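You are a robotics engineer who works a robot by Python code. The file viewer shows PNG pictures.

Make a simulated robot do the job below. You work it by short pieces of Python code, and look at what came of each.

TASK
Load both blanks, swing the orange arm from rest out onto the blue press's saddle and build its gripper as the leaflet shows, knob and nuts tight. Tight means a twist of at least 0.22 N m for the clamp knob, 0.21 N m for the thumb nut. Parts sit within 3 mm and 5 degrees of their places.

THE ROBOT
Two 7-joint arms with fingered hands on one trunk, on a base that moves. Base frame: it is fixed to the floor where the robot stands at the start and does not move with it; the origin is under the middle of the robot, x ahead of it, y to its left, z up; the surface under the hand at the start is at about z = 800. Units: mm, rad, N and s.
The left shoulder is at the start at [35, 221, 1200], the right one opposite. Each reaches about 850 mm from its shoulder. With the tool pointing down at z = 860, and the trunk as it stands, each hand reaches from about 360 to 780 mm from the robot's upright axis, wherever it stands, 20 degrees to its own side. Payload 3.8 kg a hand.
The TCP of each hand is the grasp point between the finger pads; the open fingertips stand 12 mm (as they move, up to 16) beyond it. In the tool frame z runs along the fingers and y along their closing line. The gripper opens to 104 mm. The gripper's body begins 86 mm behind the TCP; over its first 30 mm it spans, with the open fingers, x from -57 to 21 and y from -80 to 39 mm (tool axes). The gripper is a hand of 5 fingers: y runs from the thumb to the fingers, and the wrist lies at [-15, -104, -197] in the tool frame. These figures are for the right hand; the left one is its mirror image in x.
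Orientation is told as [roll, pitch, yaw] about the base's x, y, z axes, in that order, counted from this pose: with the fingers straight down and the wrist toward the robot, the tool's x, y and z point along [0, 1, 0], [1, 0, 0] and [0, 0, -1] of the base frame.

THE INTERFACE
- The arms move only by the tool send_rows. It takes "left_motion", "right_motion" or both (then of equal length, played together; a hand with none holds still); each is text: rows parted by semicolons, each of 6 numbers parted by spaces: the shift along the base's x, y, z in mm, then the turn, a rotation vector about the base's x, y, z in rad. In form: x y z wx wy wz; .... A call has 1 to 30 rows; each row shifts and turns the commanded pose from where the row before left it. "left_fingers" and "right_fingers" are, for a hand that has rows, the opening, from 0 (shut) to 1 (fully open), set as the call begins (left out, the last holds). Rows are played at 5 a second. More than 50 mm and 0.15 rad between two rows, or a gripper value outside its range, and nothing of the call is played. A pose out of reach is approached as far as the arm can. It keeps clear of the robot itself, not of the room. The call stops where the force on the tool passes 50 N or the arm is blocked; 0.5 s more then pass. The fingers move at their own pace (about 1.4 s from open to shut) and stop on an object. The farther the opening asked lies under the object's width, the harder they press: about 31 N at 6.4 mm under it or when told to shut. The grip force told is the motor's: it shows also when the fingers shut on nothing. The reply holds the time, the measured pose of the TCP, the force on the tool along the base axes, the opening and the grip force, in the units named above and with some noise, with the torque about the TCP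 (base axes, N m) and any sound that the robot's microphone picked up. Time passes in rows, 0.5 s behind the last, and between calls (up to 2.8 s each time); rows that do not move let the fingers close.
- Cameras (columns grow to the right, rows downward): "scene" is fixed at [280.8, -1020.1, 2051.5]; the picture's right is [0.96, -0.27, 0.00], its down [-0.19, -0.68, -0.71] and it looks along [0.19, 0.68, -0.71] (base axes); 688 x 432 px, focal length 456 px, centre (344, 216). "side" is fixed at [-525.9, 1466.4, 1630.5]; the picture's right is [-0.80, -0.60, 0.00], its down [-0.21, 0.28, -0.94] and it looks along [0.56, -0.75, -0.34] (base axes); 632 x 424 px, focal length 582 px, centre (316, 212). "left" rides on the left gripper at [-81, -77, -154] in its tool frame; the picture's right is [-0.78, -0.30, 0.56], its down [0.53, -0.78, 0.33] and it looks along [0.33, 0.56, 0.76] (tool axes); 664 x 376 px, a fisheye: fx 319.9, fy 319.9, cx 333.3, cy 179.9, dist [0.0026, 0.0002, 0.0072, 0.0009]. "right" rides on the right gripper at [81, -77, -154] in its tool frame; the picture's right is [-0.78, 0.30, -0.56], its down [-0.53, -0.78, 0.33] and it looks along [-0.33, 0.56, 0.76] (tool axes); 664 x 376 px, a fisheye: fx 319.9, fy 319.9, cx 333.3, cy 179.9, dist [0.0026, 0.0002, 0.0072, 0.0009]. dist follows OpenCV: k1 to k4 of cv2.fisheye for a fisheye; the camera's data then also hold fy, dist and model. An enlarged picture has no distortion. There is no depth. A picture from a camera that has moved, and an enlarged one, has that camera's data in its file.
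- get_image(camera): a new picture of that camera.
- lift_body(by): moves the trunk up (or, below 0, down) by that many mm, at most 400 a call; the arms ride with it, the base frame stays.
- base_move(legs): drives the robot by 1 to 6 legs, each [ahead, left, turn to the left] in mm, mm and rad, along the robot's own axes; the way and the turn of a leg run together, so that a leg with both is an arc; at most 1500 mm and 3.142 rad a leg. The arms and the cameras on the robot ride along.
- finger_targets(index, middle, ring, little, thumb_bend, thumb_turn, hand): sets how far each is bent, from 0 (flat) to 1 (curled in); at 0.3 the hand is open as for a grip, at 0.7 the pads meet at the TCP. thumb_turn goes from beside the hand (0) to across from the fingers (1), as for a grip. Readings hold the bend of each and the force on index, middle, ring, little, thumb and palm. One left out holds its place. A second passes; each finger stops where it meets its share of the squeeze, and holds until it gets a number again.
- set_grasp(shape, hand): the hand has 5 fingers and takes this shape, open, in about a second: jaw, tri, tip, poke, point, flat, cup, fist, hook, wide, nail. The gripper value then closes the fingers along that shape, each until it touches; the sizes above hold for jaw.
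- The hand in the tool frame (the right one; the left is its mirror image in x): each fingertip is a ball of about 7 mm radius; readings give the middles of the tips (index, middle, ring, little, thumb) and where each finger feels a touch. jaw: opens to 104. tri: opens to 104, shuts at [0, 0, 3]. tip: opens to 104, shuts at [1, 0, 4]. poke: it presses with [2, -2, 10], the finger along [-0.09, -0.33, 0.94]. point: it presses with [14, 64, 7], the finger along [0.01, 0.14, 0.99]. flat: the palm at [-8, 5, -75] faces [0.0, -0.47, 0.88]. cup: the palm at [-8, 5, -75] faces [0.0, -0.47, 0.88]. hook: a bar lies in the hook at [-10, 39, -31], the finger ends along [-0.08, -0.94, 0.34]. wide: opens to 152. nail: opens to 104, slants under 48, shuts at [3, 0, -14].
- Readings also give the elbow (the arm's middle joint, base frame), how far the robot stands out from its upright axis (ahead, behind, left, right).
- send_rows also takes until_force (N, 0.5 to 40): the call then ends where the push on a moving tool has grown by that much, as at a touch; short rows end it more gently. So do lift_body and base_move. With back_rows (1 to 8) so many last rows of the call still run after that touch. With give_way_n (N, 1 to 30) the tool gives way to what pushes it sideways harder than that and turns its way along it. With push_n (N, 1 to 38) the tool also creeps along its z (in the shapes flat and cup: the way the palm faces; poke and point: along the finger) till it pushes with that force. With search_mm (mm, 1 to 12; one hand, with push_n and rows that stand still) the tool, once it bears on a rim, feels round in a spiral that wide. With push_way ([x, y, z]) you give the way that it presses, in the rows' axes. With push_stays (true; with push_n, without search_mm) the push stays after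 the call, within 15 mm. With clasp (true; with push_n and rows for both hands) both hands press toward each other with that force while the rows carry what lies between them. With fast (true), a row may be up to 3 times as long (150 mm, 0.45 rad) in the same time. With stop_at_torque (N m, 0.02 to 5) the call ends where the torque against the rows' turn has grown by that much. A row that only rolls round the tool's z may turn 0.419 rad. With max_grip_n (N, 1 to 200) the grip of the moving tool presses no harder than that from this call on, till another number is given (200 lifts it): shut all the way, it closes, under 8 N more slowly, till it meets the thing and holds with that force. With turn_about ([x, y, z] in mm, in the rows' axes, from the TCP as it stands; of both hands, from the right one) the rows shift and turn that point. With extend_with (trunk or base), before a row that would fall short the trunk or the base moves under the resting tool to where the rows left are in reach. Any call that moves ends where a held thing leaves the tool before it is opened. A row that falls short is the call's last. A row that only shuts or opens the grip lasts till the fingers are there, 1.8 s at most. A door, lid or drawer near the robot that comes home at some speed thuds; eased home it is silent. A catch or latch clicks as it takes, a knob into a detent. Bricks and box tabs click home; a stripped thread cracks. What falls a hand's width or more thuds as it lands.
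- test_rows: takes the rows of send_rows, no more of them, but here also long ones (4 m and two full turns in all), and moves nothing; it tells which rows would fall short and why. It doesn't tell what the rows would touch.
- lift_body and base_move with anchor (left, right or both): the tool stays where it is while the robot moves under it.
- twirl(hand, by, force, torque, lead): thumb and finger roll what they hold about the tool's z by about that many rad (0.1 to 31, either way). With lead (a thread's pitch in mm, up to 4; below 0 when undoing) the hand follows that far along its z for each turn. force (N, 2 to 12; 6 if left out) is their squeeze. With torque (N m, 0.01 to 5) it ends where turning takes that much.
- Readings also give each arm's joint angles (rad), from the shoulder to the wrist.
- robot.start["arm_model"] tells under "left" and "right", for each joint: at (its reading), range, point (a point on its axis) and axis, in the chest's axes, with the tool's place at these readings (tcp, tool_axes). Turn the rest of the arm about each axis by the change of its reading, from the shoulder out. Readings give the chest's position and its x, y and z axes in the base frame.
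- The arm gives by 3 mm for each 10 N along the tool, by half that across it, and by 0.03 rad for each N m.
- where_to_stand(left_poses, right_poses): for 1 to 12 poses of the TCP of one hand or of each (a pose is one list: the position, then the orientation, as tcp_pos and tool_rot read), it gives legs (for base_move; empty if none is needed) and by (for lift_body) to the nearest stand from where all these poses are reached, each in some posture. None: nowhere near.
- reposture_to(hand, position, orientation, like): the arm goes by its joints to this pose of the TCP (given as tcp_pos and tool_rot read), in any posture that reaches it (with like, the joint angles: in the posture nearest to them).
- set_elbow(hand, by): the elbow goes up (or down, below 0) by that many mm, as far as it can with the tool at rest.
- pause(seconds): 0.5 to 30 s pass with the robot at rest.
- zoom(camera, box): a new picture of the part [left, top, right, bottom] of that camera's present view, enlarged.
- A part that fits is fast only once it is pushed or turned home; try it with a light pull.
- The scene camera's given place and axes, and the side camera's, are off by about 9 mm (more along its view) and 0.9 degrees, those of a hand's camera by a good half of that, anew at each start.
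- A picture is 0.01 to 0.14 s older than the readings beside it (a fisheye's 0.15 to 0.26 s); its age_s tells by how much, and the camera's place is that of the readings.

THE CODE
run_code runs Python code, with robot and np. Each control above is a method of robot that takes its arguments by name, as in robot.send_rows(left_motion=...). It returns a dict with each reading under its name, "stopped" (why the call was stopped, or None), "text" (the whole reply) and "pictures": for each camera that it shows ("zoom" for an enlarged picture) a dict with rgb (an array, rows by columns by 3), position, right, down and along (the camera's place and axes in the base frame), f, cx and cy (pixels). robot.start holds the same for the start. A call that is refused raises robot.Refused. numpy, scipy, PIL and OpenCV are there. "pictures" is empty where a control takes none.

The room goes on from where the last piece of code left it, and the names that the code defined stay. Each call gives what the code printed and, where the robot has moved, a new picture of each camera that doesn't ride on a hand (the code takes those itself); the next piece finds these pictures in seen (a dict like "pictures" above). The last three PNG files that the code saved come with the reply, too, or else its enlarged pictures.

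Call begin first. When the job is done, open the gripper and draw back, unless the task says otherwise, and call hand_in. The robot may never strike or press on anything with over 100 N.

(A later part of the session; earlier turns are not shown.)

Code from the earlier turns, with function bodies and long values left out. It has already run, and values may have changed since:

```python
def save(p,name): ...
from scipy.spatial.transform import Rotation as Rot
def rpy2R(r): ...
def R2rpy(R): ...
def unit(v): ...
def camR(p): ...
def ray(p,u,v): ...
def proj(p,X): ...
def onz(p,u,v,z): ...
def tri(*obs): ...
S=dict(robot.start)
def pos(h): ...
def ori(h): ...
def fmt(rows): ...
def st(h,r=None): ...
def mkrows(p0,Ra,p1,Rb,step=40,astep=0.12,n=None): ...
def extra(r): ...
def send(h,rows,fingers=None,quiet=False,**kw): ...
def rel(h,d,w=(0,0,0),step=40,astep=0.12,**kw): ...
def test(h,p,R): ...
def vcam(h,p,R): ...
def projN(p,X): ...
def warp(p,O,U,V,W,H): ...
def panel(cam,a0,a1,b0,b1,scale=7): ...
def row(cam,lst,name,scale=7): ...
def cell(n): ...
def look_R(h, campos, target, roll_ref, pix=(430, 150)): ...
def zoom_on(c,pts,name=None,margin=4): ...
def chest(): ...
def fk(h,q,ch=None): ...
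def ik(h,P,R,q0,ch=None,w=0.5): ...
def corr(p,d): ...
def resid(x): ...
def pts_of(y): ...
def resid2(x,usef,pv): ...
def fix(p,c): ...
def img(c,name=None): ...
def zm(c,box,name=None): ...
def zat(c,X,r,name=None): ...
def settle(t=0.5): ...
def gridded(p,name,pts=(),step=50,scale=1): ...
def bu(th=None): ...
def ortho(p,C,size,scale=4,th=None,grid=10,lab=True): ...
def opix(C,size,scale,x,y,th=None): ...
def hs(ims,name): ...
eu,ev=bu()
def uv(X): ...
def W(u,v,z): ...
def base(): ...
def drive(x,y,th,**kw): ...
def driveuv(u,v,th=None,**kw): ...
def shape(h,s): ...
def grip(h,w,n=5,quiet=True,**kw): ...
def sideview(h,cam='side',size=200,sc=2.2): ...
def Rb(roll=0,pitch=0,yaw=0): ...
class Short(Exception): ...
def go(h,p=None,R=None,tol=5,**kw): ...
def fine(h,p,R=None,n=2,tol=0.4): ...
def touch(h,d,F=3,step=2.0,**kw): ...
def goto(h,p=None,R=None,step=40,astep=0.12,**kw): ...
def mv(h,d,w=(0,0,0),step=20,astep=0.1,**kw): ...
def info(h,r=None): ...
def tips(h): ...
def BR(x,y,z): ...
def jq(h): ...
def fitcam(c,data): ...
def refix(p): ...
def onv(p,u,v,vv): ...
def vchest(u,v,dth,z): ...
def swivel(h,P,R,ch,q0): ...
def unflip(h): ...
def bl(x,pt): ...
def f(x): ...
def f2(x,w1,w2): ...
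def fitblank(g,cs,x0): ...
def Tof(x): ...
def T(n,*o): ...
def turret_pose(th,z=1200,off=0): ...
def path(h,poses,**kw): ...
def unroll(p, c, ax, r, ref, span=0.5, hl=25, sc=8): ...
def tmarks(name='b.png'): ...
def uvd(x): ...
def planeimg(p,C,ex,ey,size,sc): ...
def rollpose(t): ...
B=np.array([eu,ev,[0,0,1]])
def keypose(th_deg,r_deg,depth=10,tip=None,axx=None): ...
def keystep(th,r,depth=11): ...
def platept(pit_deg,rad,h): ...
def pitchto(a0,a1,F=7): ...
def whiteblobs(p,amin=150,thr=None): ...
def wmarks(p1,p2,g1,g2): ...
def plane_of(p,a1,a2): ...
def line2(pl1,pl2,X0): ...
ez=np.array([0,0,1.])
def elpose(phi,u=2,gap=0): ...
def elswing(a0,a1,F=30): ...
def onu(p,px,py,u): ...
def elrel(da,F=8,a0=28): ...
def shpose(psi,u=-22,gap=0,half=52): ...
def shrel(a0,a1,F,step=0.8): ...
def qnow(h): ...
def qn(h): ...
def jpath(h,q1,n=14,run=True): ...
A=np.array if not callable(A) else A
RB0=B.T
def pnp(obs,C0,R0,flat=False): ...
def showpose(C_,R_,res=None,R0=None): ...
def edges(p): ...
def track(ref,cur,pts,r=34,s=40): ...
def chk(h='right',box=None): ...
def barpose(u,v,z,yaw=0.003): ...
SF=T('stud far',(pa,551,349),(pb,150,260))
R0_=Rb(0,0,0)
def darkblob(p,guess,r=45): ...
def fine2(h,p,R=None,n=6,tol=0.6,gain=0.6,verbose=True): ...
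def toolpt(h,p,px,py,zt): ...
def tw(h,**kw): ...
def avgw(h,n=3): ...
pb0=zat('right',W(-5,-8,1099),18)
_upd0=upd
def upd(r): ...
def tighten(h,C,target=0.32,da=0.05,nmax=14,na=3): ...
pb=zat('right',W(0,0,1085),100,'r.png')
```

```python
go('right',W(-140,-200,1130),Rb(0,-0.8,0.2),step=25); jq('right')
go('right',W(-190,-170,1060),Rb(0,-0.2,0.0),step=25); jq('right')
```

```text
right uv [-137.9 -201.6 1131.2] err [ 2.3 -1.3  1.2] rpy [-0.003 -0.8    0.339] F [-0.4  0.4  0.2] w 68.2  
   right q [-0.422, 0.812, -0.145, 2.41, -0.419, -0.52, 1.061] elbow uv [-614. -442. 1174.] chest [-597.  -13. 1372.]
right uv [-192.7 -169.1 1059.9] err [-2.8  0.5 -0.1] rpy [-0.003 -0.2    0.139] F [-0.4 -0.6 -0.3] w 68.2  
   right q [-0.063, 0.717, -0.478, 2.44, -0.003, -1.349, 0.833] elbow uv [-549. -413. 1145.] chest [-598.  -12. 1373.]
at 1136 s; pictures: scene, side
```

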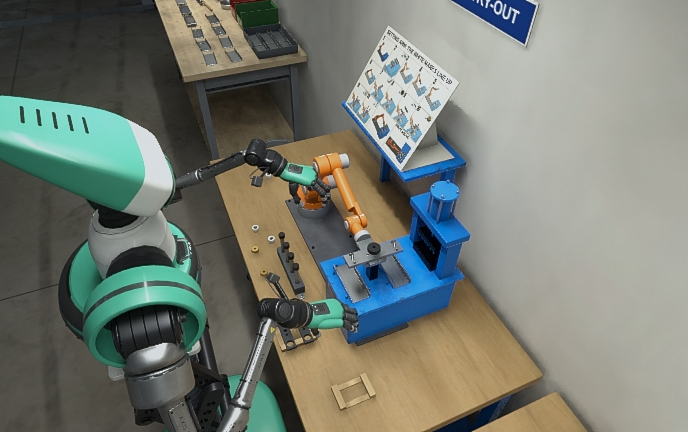

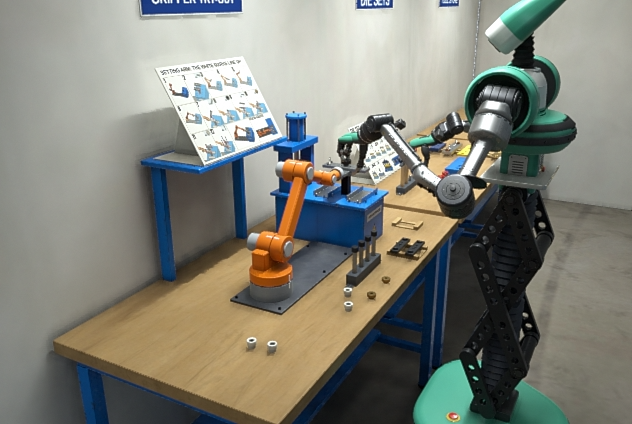

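```python
driveuv(-595,120)
for P_ in (W(-278,15,822),W(-223,15,822),W(65,0,1095),W(65,0,1130)): print(test('right',P_,R0_)[:200])
grip('right',58,n=3)
go('right',W(-230,-50,900),R0_,step=25); settle(0.5); pa=zat('right',W(-250,15,822),85,'r.png')
go('right',W(-250,25,880),R0_,step=25); settle(0.5); pb=zat('right',W(-250,15,822),85,'r2.png'); jq('right')
```

```text
base [  -1.3   -181.4      0.145] uv [-595.679  117.876    0.   ]  None
every row is in reach
right fingertips at the last pose, as now bent (base frame): [[368.0, -227.0, 819.0], [371.0, -244.0, 819.0], [374.0, -260.0, 823.0], [377.0, -276.0, 836.0], [285.0, -245.0, 820.
every row is in reach
right fingertips at the last pose, as now bent (base frame): [[423.0, -219.0, 819.0], [426.0, -236.0, 819.0], [429.0, -252.0, 823.0], [432.0, -268.0, 836.0], [340.0, -237.0, 820.
every row is in reach
right fingertips at the last pose, as now bent (base frame): [[710.0, -194.0, 1092.0], [713.0, -211.0, 1092.0], [716.0, -227.0, 1096.0], [719.0, -243.0, 1109.0], [627.0, -212.0, 
every row is in reach
right fingertips at the last pose, as now bent (base frame): [[710.0, -194.0, 1127.0], [713.0, -211.0, 1127.0], [716.0, -227.0, 1131.0], [719.0, -243.0, 1144.0], [627.0, -212.0, 
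right uv [-228.   -52.3  902.2] err [ 2.3 -2.   2.2] rpy [-0.001 -0.003  0.143] F [-1.1  0.4  0. ] w 57.1  
right uv [-250.7   26.6  877.3] err [-1.   1.5 -2.7] rpy [0.003 0.004 0.144] F [-1.   0.7  0.1] w 57.1  
   right q [-0.11, 0.463, -0.702, 1.974, -0.211, -1.14, 0.892] elbow uv [-590. -215. 1105.] chest [-625.  118. 1373.]
at 1144 s; pictures: scene, side, r.png, r2.png
```

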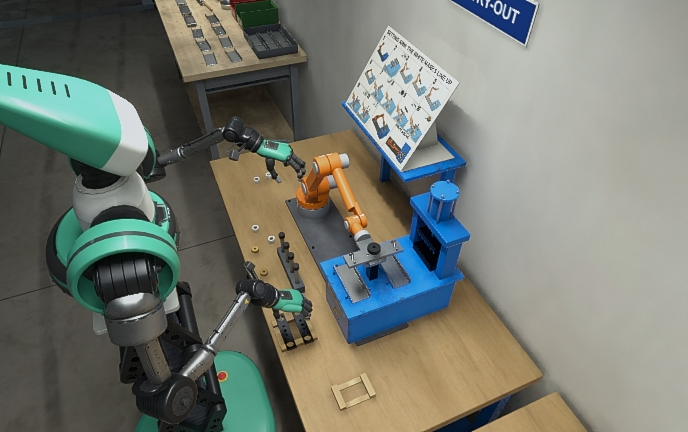

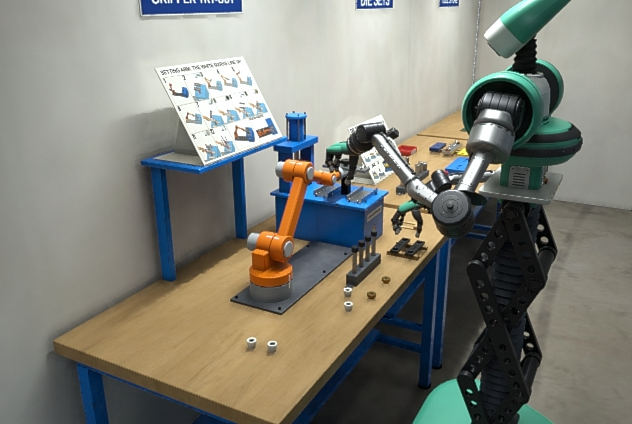

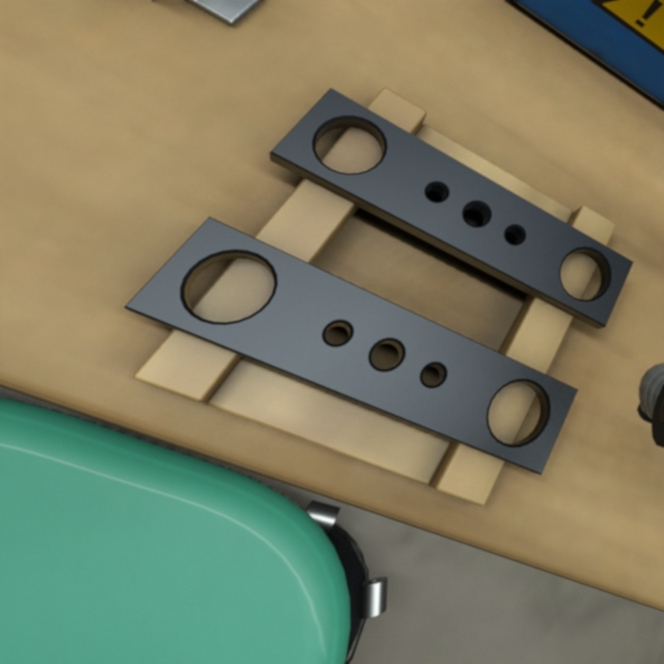

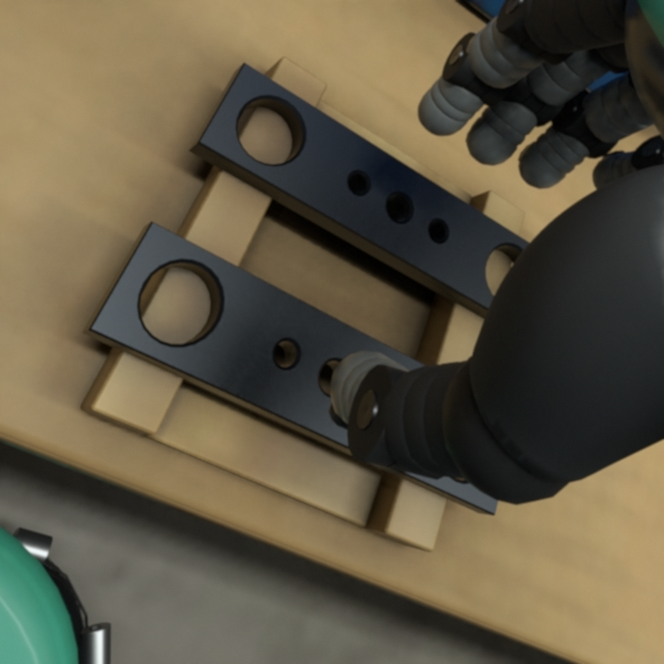

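```python
f0=T('far c',(pa,477,213),(pb,400,207)); f1=T('far +',(pa,437,191.5),(pb,358.5,183)); f2=T('far -',(pa,515,234.5),(pb,438.5,230.5)); fb=T('far big+',(pa,349.5,145),(pb,270.5,130.5))
fa=T('far corner a',(pa,331,88),(pb,245,63)); fc=T('far corner b',(pa,271,154),(pb,197,141))
n1=T('near +',(pa,338,332.5),(pb,286.5,353.5)); nb=T('near big+',(pa,229,286.5),(pb,180.5,303))
na=T('near corner a',(pa,210,217),(pb,151,222)); nc=T('near corner b',(pa,124,307),(pb,89,328)); nd=T('near corner d',(pa,542,474),(pb,495,513))
T('batten',(pa,135,375),(pb,82,408)); T('batten b',(pa,207,400),(pb,154,431)); T('batten2',(pa,436,487),(pb,380,533))
print(np.linalg.norm(f1-f2),np.linalg.norm(fa-fc),np.linalg.norm(nc-nd))
for z in (820,823,826):
    X=[uv(onz(pa,*q,z)).round(1) for q in [(477,213),(437,191.5),(515,234.5),(349.5,145),(585,274),(331,88),(271,154),(632,262),(603,323),(387,354),(338,332.5),(433,374),(229,286.5),(518,412.5)]]
    print(z,[tuple(x[:2]) for x in X] if z==823 else '',np.linalg.norm(X[1]-X[2]),np.linalg.norm(X[10]-X[11]),np.linalg.norm(X[3]-X[4]))
```

```text
far c [-222.7   13.5  827. ] [0.4, 0.4]
far + [-222.7   29.3  826.3] [0.3, 0.3]
far - [-222.6   -2.5  826.6] [0.5, 0.5]
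far big+ [-223.2   61.3  826.5] [0.5, 0.5]
far corner a [-208.5   77.6  826.4] [0.5, 0.5]
far corner b [-237.1   77.8  824.3] [0.9, 0.9]
near + [-277.3   29.2  826.6] [0.4, 0.4]
near big+ [-277.8   61.2  826.5] [0.4, 0.4]
near corner a [-262.7   77.7  825. ] [0.4, 0.4]
near corner b [-292.2   77.7  825.9] [0.7, 0.7]
near corner d [-291.5  -51.5  825.9] [0.7, 0.7]
batten [-306.5   67.4  809.3] [0.1, 0.1]
batten b [-305.5   48.4  810.4] [0.6, 0.6]
batten2 [-306.4  -24.   812. ] [0.1, 0.1]
31.811382112392874 28.719350854346892 129.2075519389321
820  32.8 32.60015337387234 98.10045871452385
823 [(np.float64(-221.6), np.float64(13.2)), (np.float64(-221.8), np.float64(29.3)), (np.float64(-221.8), np.float64(-3.1)), (np.float64(-222.4), np.float64(61.7)), (np.float64(-222.1), np.float64(-35.1)), (np.float64(-207.6), np.float64(78.2)), (np.float64(-237.7), np.float64(77.7)), (np.float64(-207.6), np.float64(-51.5)), (np.float64(-236.1), np.float64(-50.7)), (np.float64(-277.3), np.float64(13.0)), (np.float64(-277.3), np.float64(29.1)), (np.float64(-277.2), np.float64(-3.0)), (np.float64(-277.8), np.float64(61.6)), (np.float64(-277.6), np.float64(-35.2))] 32.4 32.10015576286196 96.8004648749168
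826  31.9 31.700000000000003 95.50020942385414
at 1144 s; pictures: none, as the robot has not moved
```

```python
grip('right',39,n=4); tips('right')
RC=W(-222.3,13.3,824.7)
PG=RC+R0_@A([4.5,0.5,0]); PG[2]=821.5
go('right',PG+35*ez,R0_,step=12); go('right',PG+19*ez,R0_,step=6); fine2('right',PG+19*ez,R0_); settle(0.5)
pa=zat('right',RC+15*ev,55,'r.png'); ps=zat('side',RC,70,'s.png')
print(proj(pa,RC),proj(pa,RC+16*ev),proj(pa,RC+48*ev))
```

```text
tips [[6.0, 25.8, 3.7], [-11.1, 27.3, 3.6], [-26.7, 26.9, 1.0], [-43.4, 29.1, -11.8], [-0.1, -26.9, 2.9]] touch None
right uv [-221.8   18.3  856.4] err [-0.1  0.5 -0.1] rpy [-0.003  0.     0.133] F [ 0.3 -0.1  0.5] w 39.0  
right uv [-223.9   16.8  841.9] err [-2.  -1.3  1.4] rpy [-0.002  0.     0.143] F [0.8 0.1 0.1] w 39.0  
right fine2 5 uv [-222.2   18.1  840.1] err [-0.4  0.3 -0.4] [-0.002 -0.     0.001]
[415.302 340.739] [346.122 300.28 ] [195.136 211.978]
at 1153 s; pictures: scene, side, r.png, s.png
```

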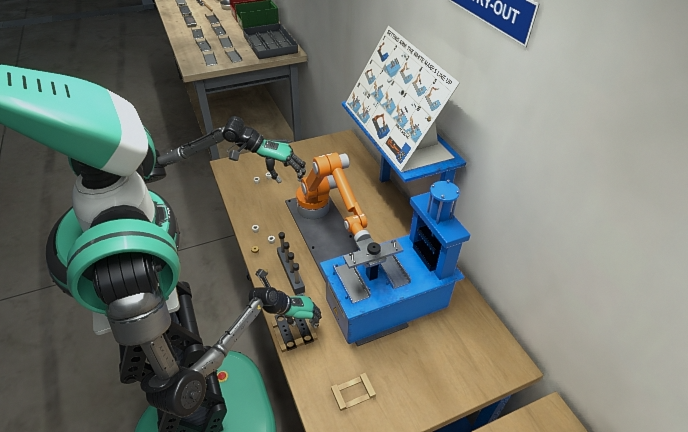

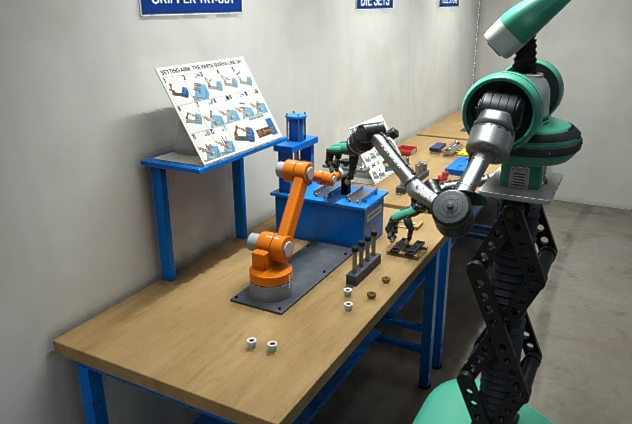

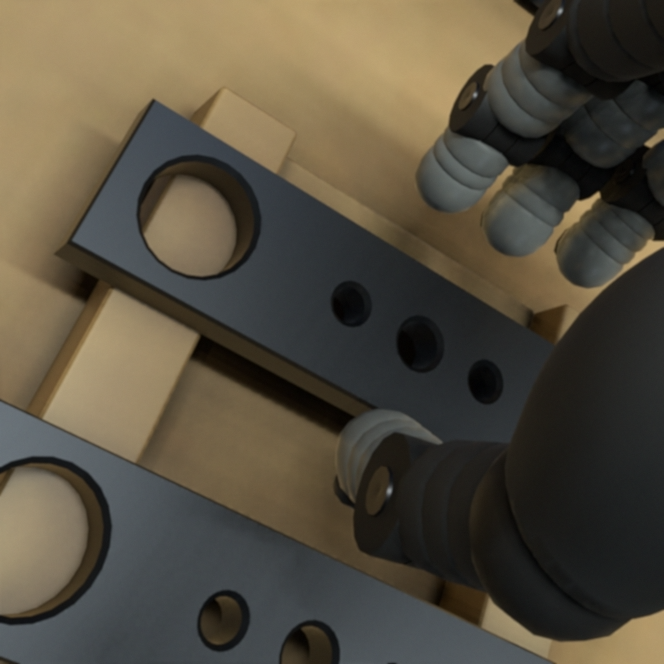

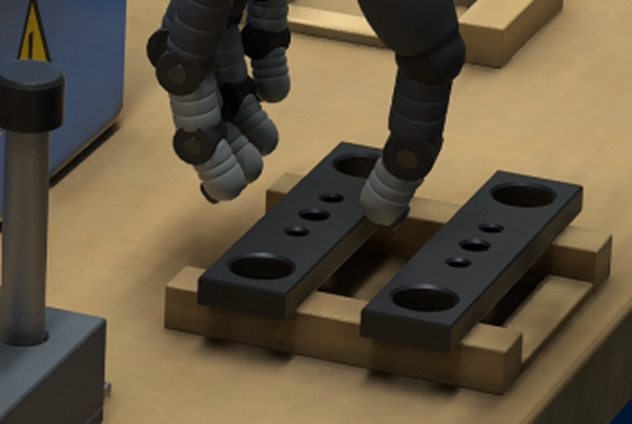

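```python
r=touch('right',[0,0,-18.7],F=3,step=2); settle(0.5); info('right')
if not r['stopped']:
    if abs(pos('right')[2]-821.4)>1: mv('right',[0,0,821.4-pos('right')[2]],step=2)
    grip('right',15,n=8,max_grip_n=12); info('right'); tips('right')
    mv('right',[0,0,9],step=3); settle(0.5); tips('right')
    BOXR=[215,140,415,340]
    REF=zm('right',BOXR,'r.png'); ps=zat('side',pos('right'),70,'s.png')
```

```text
right touch uv [-222.6   18.3  821. ] F [ 0.2 -0.4  0.3] M [0.02 0.   0.  ] ff [0.0, 0.0, 0.1, 0.0, 0.0, 0.0] None 
right uv [-222.6   18.3  821. ] rpy [-0.002  0.     0.141] F [-1.  -0.5 -0.5] M [-0.01 -0.05 -0.03] w 39.0 g 0.0 ff [0.1, 0.0, 0.1, 0.0, 0.1, 0.0] 
right uv [-222.5   18.3  821. ] rpy [-0.002  0.     0.141] F [ 0.1 -0.1 -0.5] M [-0.03  0.01  0.01] w 25.3 g 12.3 ff [5.8, 3.3, 1.6, 0.1, 10.6, 0.0] 
  tips [[5.9, 20.1, 4.7], [-10.2, 20.0, 4.1], [-26.7, 18.7, 0.5], [-43.6, 16.7, -12.2], [1.1, -19.2, 3.0]] touch [[6.8, 15.8, 4.0], [-10.6, 13.7, 3.5], [-27.3, 12.4, 1.1], None, [1.0, -14.2, 3.4]]
right uv [-221.    18.2  829.7] rpy [-0.001  0.     0.141] F [-0.1  -0.23 -0.89] M [0.02 0.   0.01] w 25.3 g 12.2 ff [5.2, 3.5, 2.2, 0.0, 10.8, 0.1] 
  tips [[5.9, 20.1, 4.7], [-10.2, 20.0, 4.1], [-26.7, 18.7, 0.5], [-43.6, 16.7, -12.2], [0.3, -19.6, 3.8]] touch [[8.0, 15.0, 3.8], [-10.2, 14.2, 4.3], [-27.2, 14.5, 1.0], None, [0.0, -15.1, 2.7]]
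at 1160 s; pictures: scene, side, r.png, s.png
```

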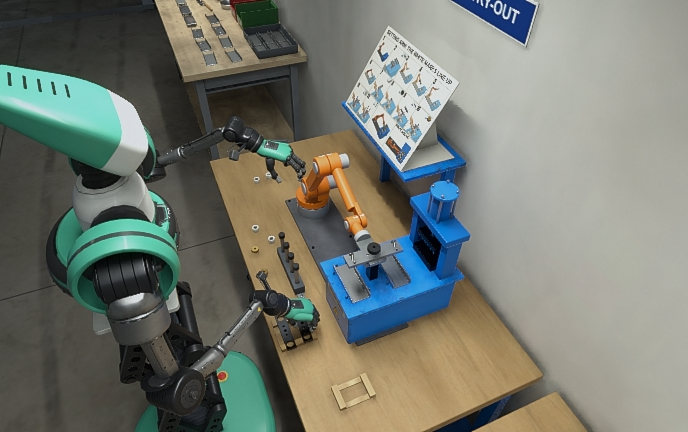

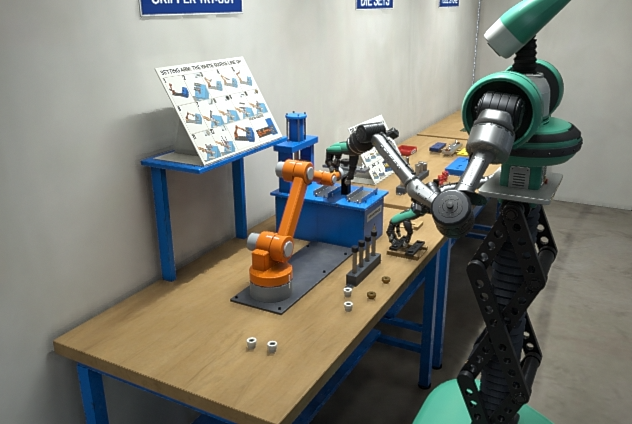

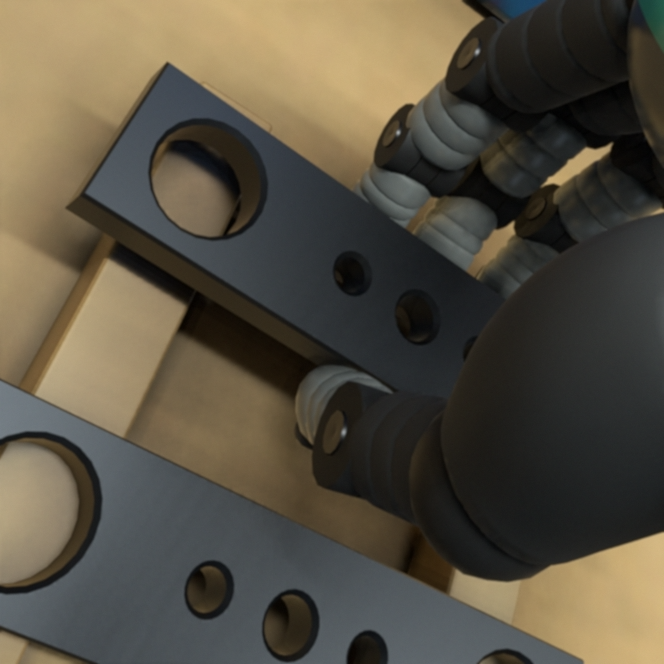

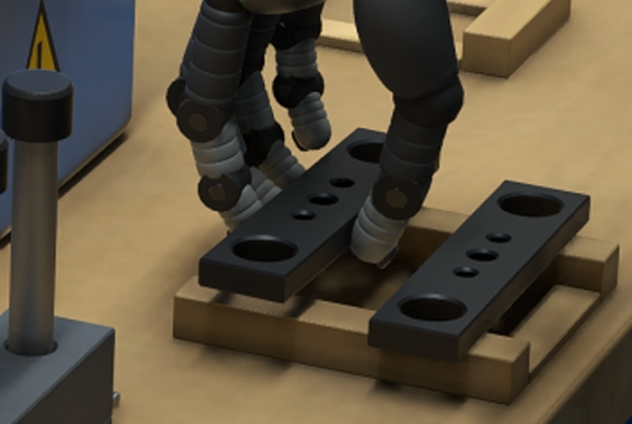

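```python
HP=[(352,273),(416,316)]
ok=True
for P_ in (W(-220,15,920),W(-215,10,1030),W(-170,5,1135),W(-50,5,1140),W(65,5,1128)):
    go('right',P_,R0_,step=12); c,m=chk()
    if m>7: ok=False; break
jq('right')
if ok:
    P_,R_=look_R('left',W(-110,230,1260),W(65,0,1095),Rb(0,-0.45,-0.5),pix=(450,170)); print(uv(P_),R2rpy(R_),test('left',P_,R_)[:60])
settle(0.5); pa=zat('right',pos('right')-12*ez+12*ev,62,'r.png'); pb=zat('left',W(65,0,1105),80,'l.png')
```

```text
right uv [-219.9   14.6  920.3] err [ 0.1 -0.4  0.3] rpy [-0.002  0.     0.141] F [ 1.8 -0.4  0.2] w 24.5  
   shift [(1, -1, 0.74), (1, 0, 0.63)] ff [5.3, 3.6, 1.9, 0.0, 10.5, 0.0] w 24.5
right uv [-214.9    9.6 1030.7] err [ 0.2 -0.4  0.7] rpy [ 0.006 -0.003  0.14 ] F [ 0.5  0.3 -0.9] w 24.5  
   shift [(1, -1, 0.78), (0, 0, 0.62)] ff [5.4, 3.4, 1.7, 0.1, 10.3, 0.0] w 24.5
right uv [-170.6    5.8 1135.4] err [-0.7  0.7  0.4] rpy [-0.002  0.002  0.141] F [ 0.2  0.7 -1.7] w 24.5  
   shift [(1, -1, 0.7), (0, 0, 0.56)] ff [5.4, 3.3, 1.6, 0.0, 10.4, 0.0] w 24.5
right uv [ -48.7    5.4 1139.6] err [ 1.2  0.5 -0.4] rpy [ 0.005 -0.001  0.131] F [ 0.1 -0.7 -1.4] w 24.4  
   shift [(1, -1, 0.76), (1, 1, 0.6)] ff [5.5, 3.4, 1.6, 0.1, 10.4, 0.0] w 24.4
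right uv [  65.6    5.9 1125.9] err [ 0.4  1.  -2.1] rpy [-0.001  0.     0.145] F [-0.1 -0.9 -0.8] w 25.1  
   shift [(2, -2, 0.71), (1, 1, 0.6)] ff [5.5, 3.3, 1.7, 0.0, 10.5, 0.0] w 25.1
   right q [0.99, 0.182, -0.602, 1.131, 0.347, -1.337, 0.454] elbow uv [-331. -140. 1235.] chest [-625.  118. 1373.]
[  37.122  163.4   1159.375] [-0.254 -0.573 -0.534] every row is in reach
left fingertips at the last pose, as n
at 1173 s; pictures: scene, side, r.png, l.png
```

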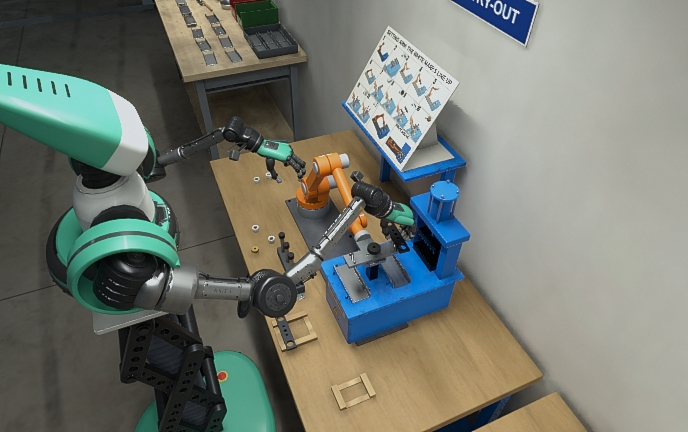

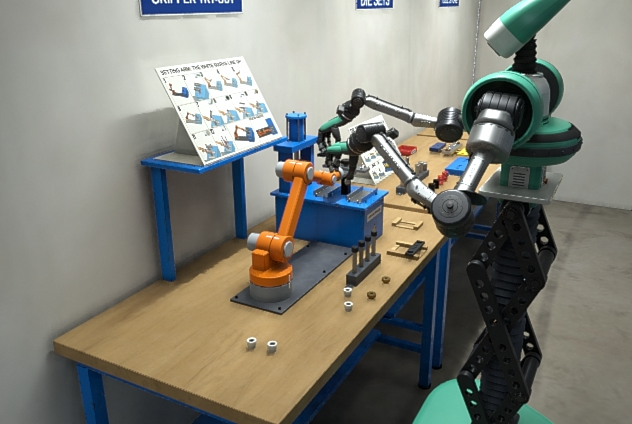

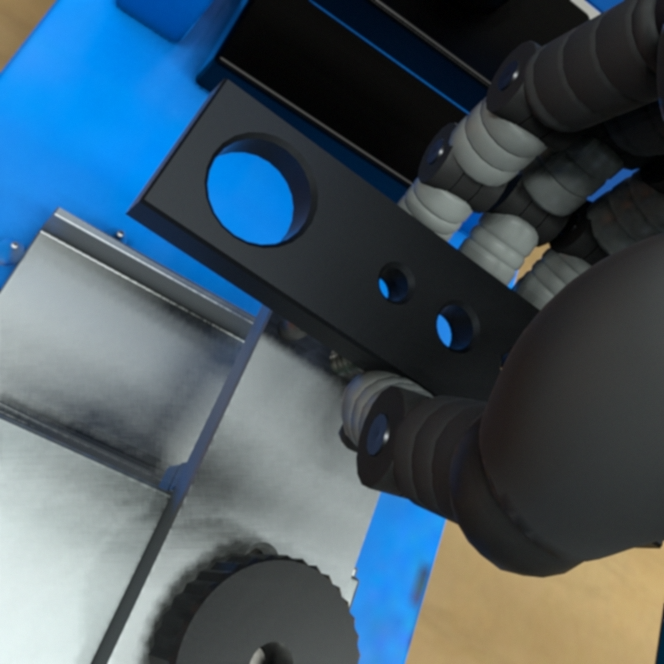

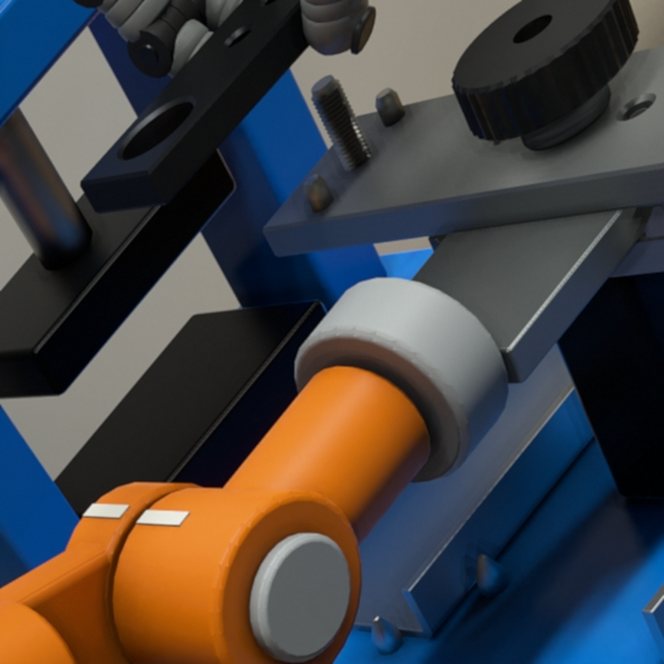

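```python
cp=img('left')['position']; print(uv(cp))
P_,R_=look_R('left',W(-215,235,1260),W(30,0,1100),ori('left'),pix=(450,150)); print(uv(P_),R2rpy(R_))
go('left',P_,R_,step=15); settle(0.5)
pa=zat('right',pos('right')-12*ez+12*ev,62,'r.png'); pb=zat('left',W(65,10,1112),55,'l.png')
```

```text
[-287.398  310.941 1276.78 ]
[ -53.274  193.571 1168.708] [-0.167 -0.611 -0.442]
left uv [ -54.9  194.  1170. ] err [-1.6  0.2  1.3] rpy [-0.173 -0.614 -0.445] F [-0.1 -0.4  0. ] w 55.0
at 1176 s; pictures: scene, side, r.png, l.png
```

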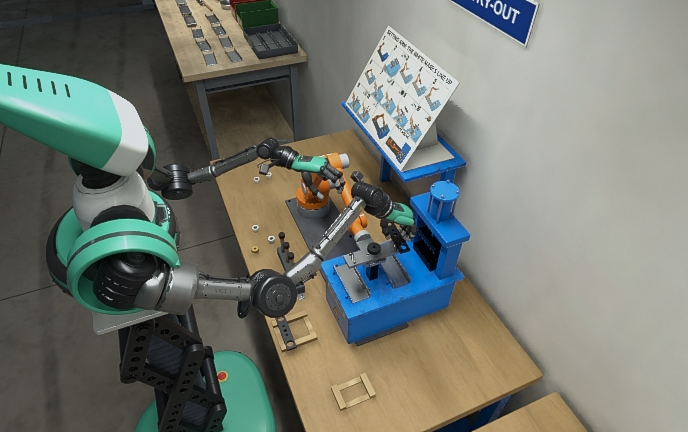

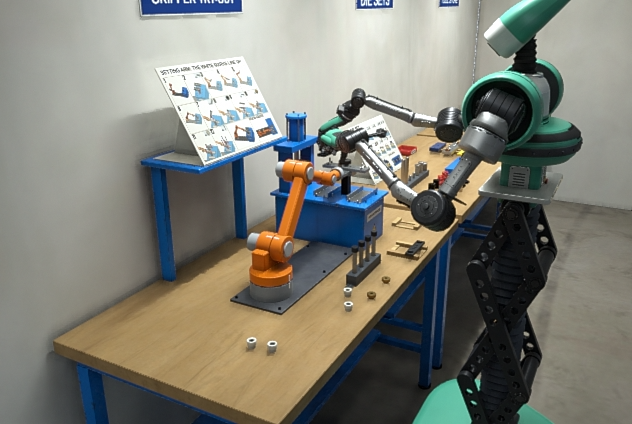

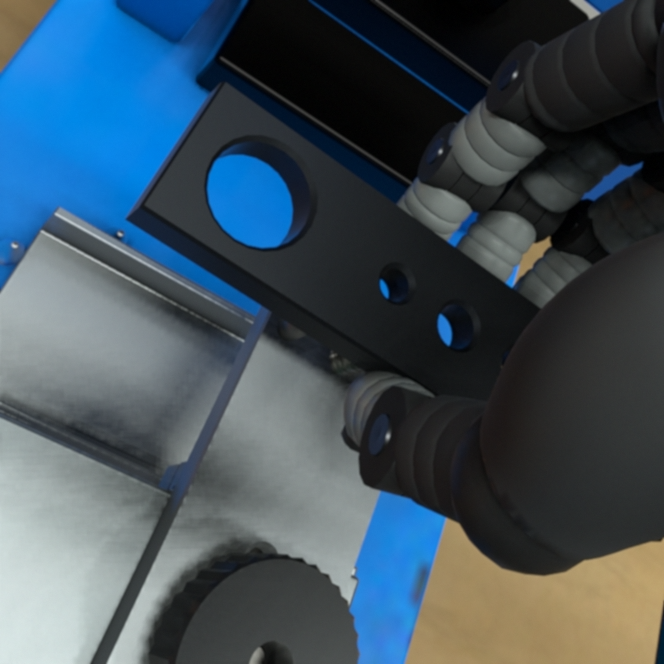

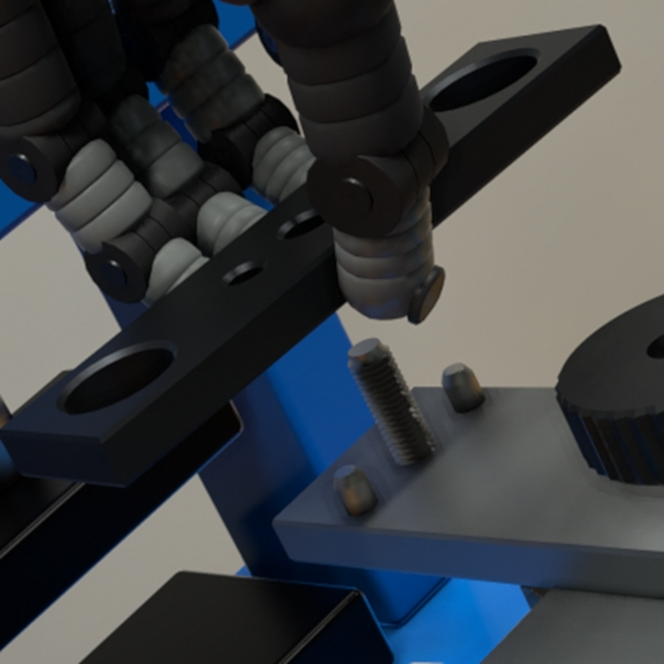

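```python
oR=[(pa,(0,0,0),458.5,325.5),(pa,(0,16,0),397,283),(pa,(0,48,0),261.5,192.5),(pa,(15,64.3,0),222,82),(pa,(-15,64.3,0),142,202)]
oL=[(pb,(0,0,0),302,224),(pb,(0,16,0),243.5,272),(pb,(0,48,0),118,378),(pb,(0,-48,0),485,79),(pb,(-15,64.3,0),102,443),(pb,(-15,-64.3,0),603,25)]
for o_ in (oR,oL,oR+oL):
    CB,RBar,res=pnp(o_,W(65,0,1130),RB0); showpose(CB,RBar,res)
print('stud',proj(pb,SF),'obs 366,348')
ob=[(pb,(66,0,24),366,348),(pb,(66,16,8),345,471),(pb,(66,-16,8),457,368),(pb,(84,22,0),273,521)]
for m_,q in (((66,0,24),(366,348)),((66,16,8),(345,471)),((66,-16,8),(457,368))):
    print(uv(onz(pb,*q,1081.3+m_[2])).round(1))
for q in [(271,310),(180,500),(107,655),(382,492),(356,570)]: print('bar edge in right cam',uv(onz(pa,*q,1081.3)).round(1))
print('in hand',ori('right').T@(CB-pos('right')))
```

```text
[  64.4    2.5 1133.8] deg [ 0.07  5.81 -3.07] [ 0.5  0.4 -0.4  0.3 -0.9 -2.   0.1  0.3  0.7  0.9]
[  72.9   -6.7 1127. ] deg [-1.01 -2.68 -5.3 ] [ 3.7 -0.9  0.7  1.6 -0.9 -0.  -2.4 -1.2 -1.1 -0.3  0.1  0.8]
[  64.6    1.  1130.9] deg [-0.06 -1.16 -3.63] [-1.5  5.2 -1.1  5.3  1.6  3.5  8.1  3.5  2.2  8.7  0.1  0.7 -3.7  3.6 -7.5  3.3 -5.   0.3 -6.9  0.9 -0.4 -0.7]
stud [362.205 347.404] obs 366,348
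[  63.     1.6 1105.3]
[  63.9   16.9 1089.3]
[  63.3  -15.4 1089.3]
bar edge in right cam [  68.1   22.9 1081.3]
bar edge in right cam [  22.6   23.8 1081.3]
bar edge in right cam [  -7.1   24.1 1081.3]
bar edge in right cam [  42.4  -21.  1081.3]
bar edge in right cam [  24.6  -21.  1081.3]
in hand [-5.068 -1.383 -4.82 ]
at 1176 s; pictures: none, as the robot has not moved
```

```python
zt=pos('right')[2]+3.7; print(zt)
for z in (zt,zt+1.5):
    print('R',[tuple(uv(onz(pa,*q,z))[:2].round(1).tolist()) for q in [(458.5,325.5),(397,283),(261.5,192.5),(222,82),(142,202)]])
    print('L',[tuple(uv(onz(pb,*q,z))[:2].round(1).tolist()) for q in [(302,224),(243.5,272),(118,378),(485,79),(102,443),(603,25)]])
print('knob hole R',uv(onz(pa,272,662,1105.7)).round(1)); print(B@pb['right'],B@pb['along'])
```

```text
1129.8
R [(66.4, 0.4), (67.3, 16.6), (68.7, 49.2), (84.2, 65.7), (55.2, 67.1)]
L [(67.4, -1.3), (68.3, 13.9), (69.2, 46.3), (62.8, -49.2), (54.0, 64.7), (47.0, -63.8)]
R [(65.6, 1.2), (66.6, 17.3), (67.9, 49.5), (83.3, 65.8), (54.6, 67.2)]
L [(64.1, 1.4), (64.9, 16.5), (65.8, 48.5), (59.5, -45.9), (50.8, 66.7), (43.9, -60.4)]
knob hole R [   0.9    2.5 1105.7]
[-0.481 -0.719 -0.501] [ 0.874 -0.348 -0.34 ]
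at 1176 s; pictures: none, as the robot has not moved
```

```python
inh=A([-4.8,-0.2,-5.0]); 
def holdpose(h,inh,dC,dyaw):
    C=pos(h)+ori(h)@inh; Rn=Rot.from_rotvec([0,0,dyaw]).as_matrix()@ori(h); return C+dC-Rn@inh,Rn
P_,R_=holdpose('right',inh,-13.5*ez,np.radians(2.3)); go('right',P_,R_,step=4); fine2('right',P_,R_); settle(0.5)
pa=zat('right',pos('right')-12*ez+12*ev,62,'r.png'); pb=zat('left',W(65,10,1108),55,'l.png')
```

```text
right uv [  65.7    6.6 1113.8] err [-0.2  0.5  1.2] rpy [0.001 0.001 0.181] F [ 0.2  0.6 -0.8] w 24.8  
right fine2 5 uv [  65.8    6.2 1112.4] err [ 0.   0.1 -0.2] [ 0.002  0.    -0.004]
at 1182 s; pictures: scene, side, r.png, l.png
```

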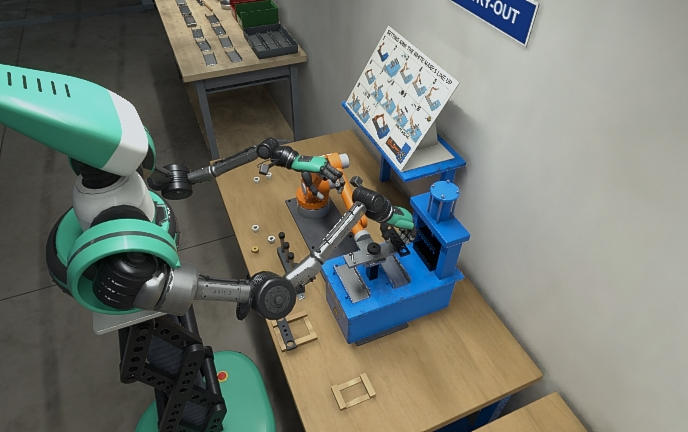

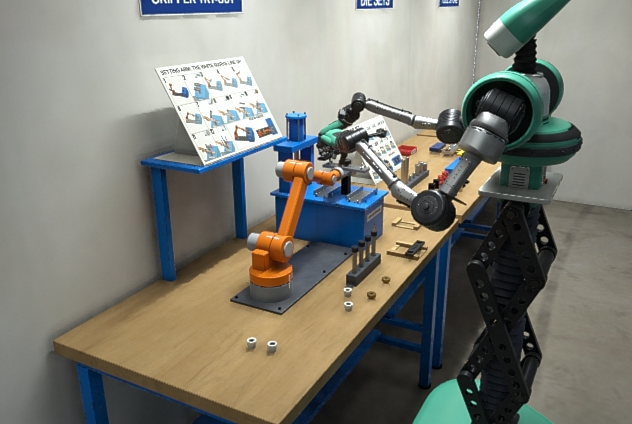

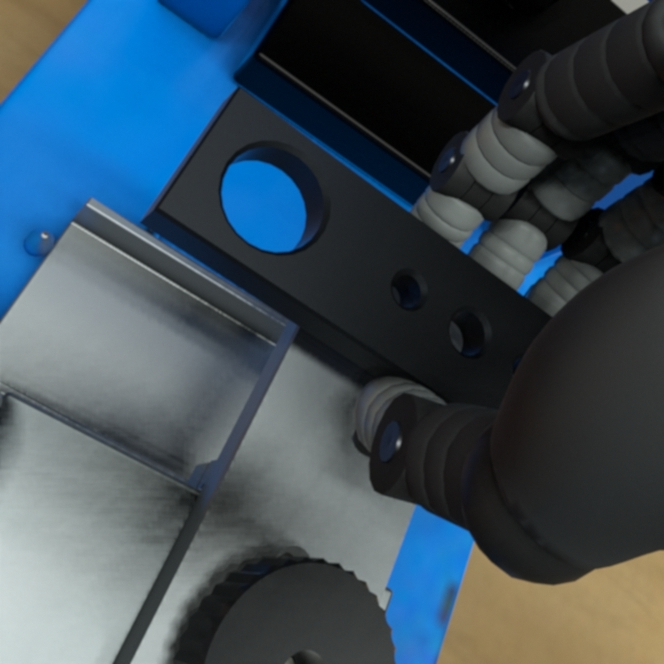

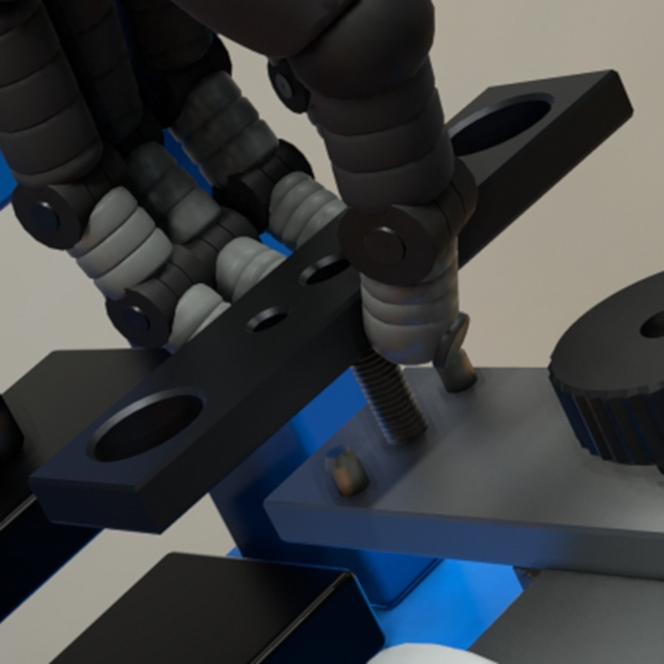

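```python
touch('right',-0.7*ev-3*ez,F=3,step=1.0)
touch('right',-22*ez,F=3,step=1.0); settle(0.5); info('right')
pa=zat('right',pos('right')-5*ez+12*ev,62,'r.png'); pb=zat('left',W(65,5,1095),55,'l.png')
```

```text
right touch uv [  67.5    5.5 1108.1] F [-0.1  0.2 -2.2] M [ 0.03  0.01 -0.03] ff [6.0, 3.4, 1.4, 0.0, 10.8, 0.1] None 
right touch uv [  67.7    4.8 1093. ] F [ 0.3 -0.2 -0.4] M [ 0.02 -0.03  0.02] ff [5.3, 3.6, 1.8, 0.0, 10.8, 0.0] stopped in row 19 (right hand): the force on the tool changed by as much as was asked; the commanded pose now lies on the row's line, as far along as the tool got stopped in row 19 (right hand): the force on the tool changed by as much as was asked; the commanded pose now lies on the row's line, as far along as the tool got
right uv [  67.8    4.8 1093. ] rpy [0.001 0.001 0.181] F [-0.3 -0.5 -1.5] M [0.01 0.04 0.02] w 25.0 g 12.2 ff [5.3, 3.6, 1.9, 0.1, 10.7, 0.0]
at 1188 s; pictures: scene, side, r.png, l.png
```

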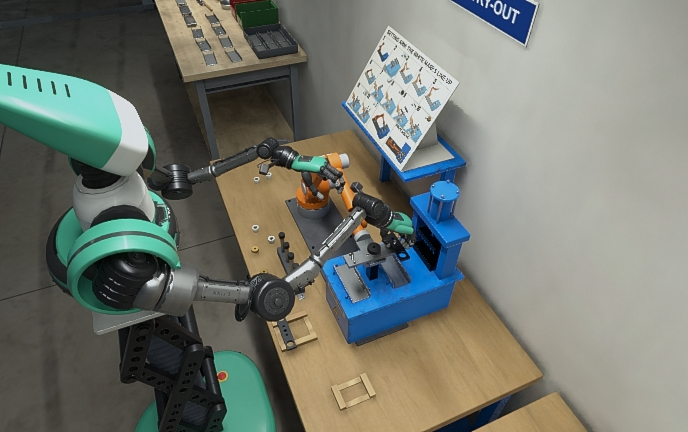

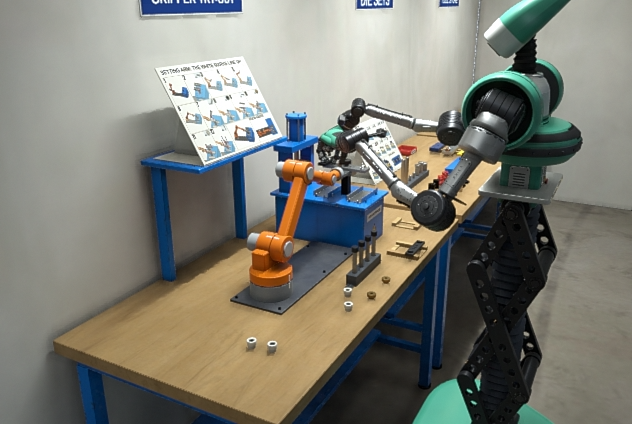

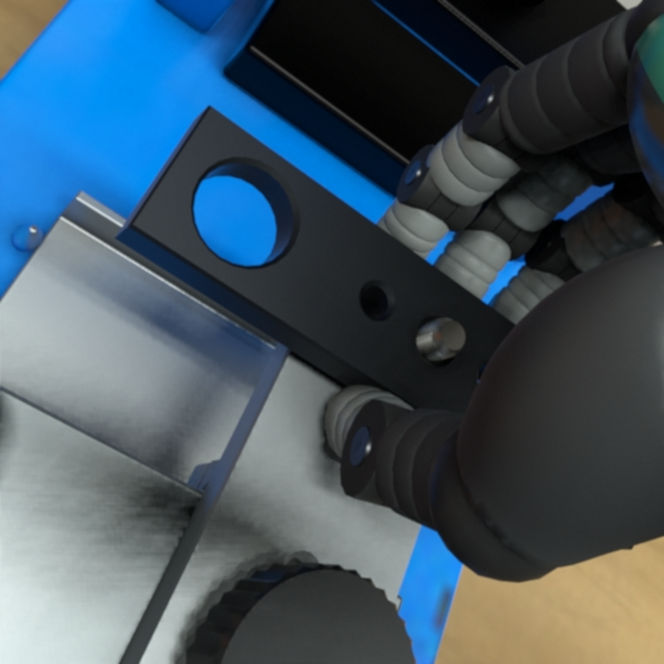

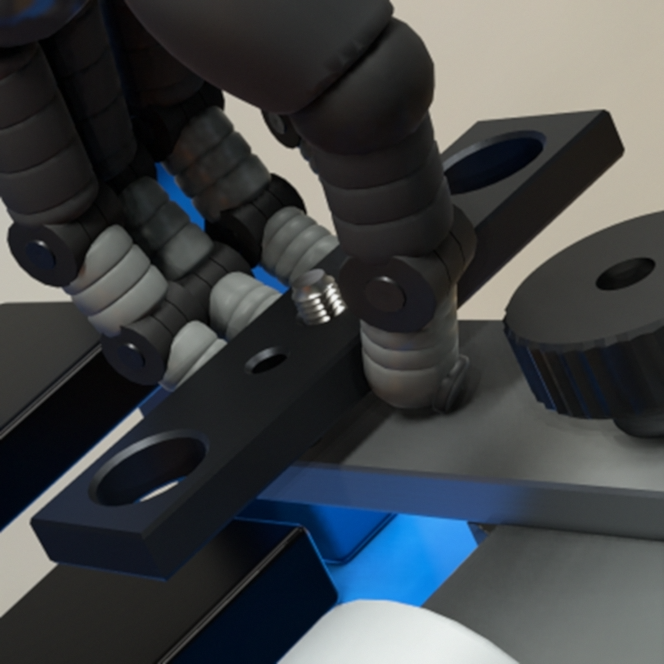

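```python
r=grip('right',37,n=6); info('right',r)
mv('right',[0,0,30],step=5); settle(0.5)
pa=zat('right',W(65,10,1091),62,'r.png'); pb=zat('left',W(65,5,1095),55,'l.png')
```

```text
right uv [  65.8    5.  1092.7] rpy [-0.001  0.001  0.181] F [ 0.19 -0.2   0.15] M [-0.01  0.02  0.01] w 36.6 g 0.1 ff [0.1, 0.0, 0.0, 0.1, 0.3, 0.0] 
right uv [  66.3    5.6 1124.3] rpy [-0.001  0.     0.181] F [0.09 0.27 0.42] M [-0.02 -0.01 -0.03] w 36.5 g 0.1 ff [0.1, 0.1, 0.0, 0.0, 0.0, 0.1]
at 1192 s; pictures: scene, side, r.png, l.png
```

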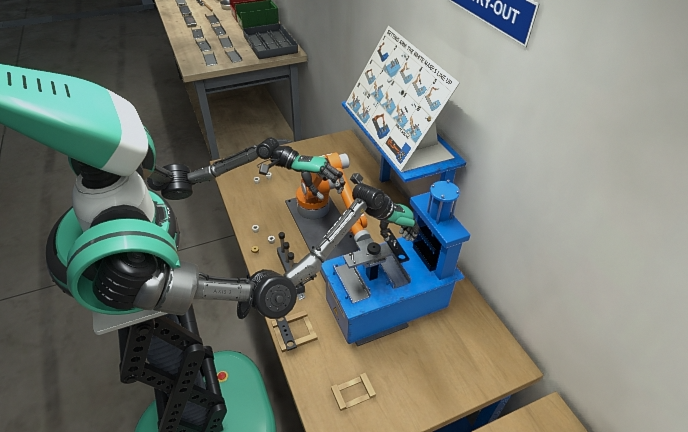

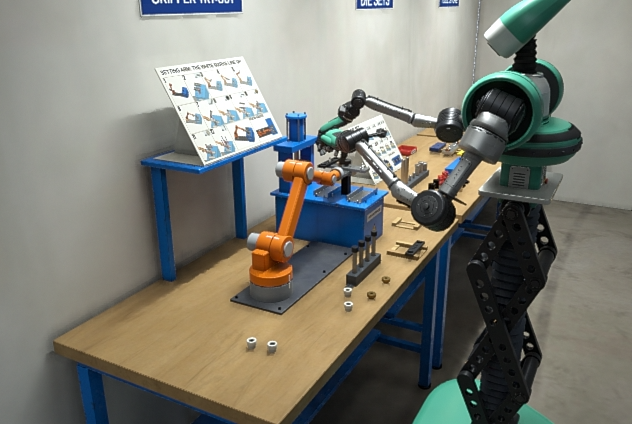

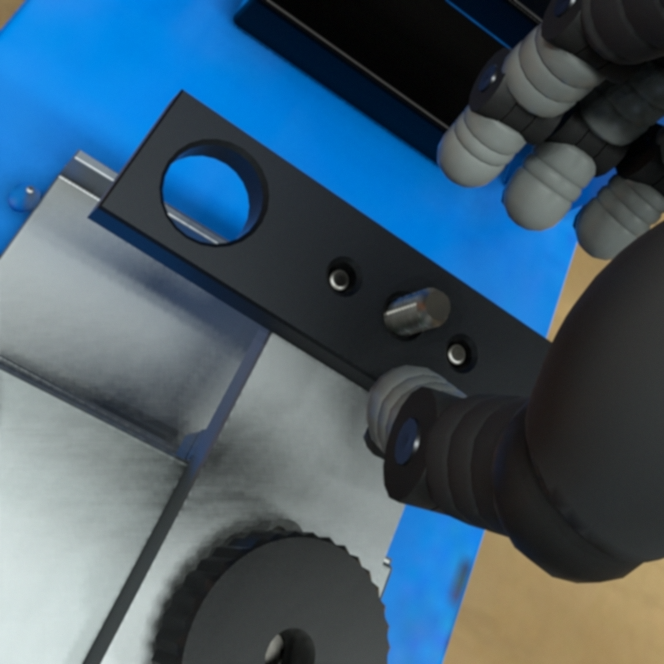

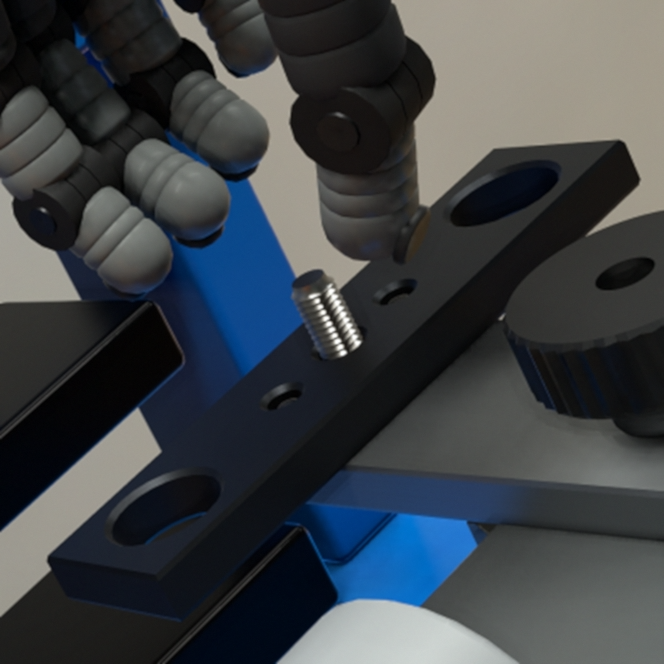

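```python
go('right',W(40,0,1145),R0_,step=15); go('right',W(-200,0,1120),R0_,step=25)
grip('right',42,n=3)
RC=W(-277.4,13.1,824.7); PG=RC+R0_@A([5,0.5,0]); PG[2]=821.3
go('right',PG+50*ez,R0_,step=25); go('right',PG+19*ez,R0_,step=8); fine2('right',PG+19*ez,R0_); settle(0.5); jq('right')
pa=zat('right',RC+15*ev,55,'r.png'); print(proj(pa,RC),proj(pa,RC+16*ev),proj(pa,RC+48*ev))
```

```text
right uv [  38.9   -0.2 1143.7] err [-1.  -0.4 -1.3] rpy [-0.003 -0.001  0.14 ] F [ 0.1  0.6 -0.2] w 36.5  
right uv [-198.7   -0.9 1119.3] err [ 1.4 -0.7 -0.7] rpy [0.    0.002 0.141] F [ 0.6 -0.7 -0.1] w 36.5  
right uv [-277.1   18.8  871.4] err [-0.3  0.6  0.1] rpy [0.    0.002 0.141] F [ 0.4  0.  -0.1] w 41.1  
right uv [-278.2   18.1  840.8] err [-1.3 -0.2  0.5] rpy [0.    0.002 0.143] F [-0.2 -0.4  0.1] w 41.1  
right fine2 5 uv [-277.8   19.2  840.5] err [-0.9  1.1  0.2] [-0.     0.002  0.001]
   right q [-0.086, 0.571, -0.843, 1.916, -0.267, -1.059, 1.091] elbow uv [-585. -238. 1114.] chest [-626.  117. 1372.]
[414.602 341.079] [345.287 300.621] [194.099 212.373]
at 1206 s; pictures: scene, side, r.png
```

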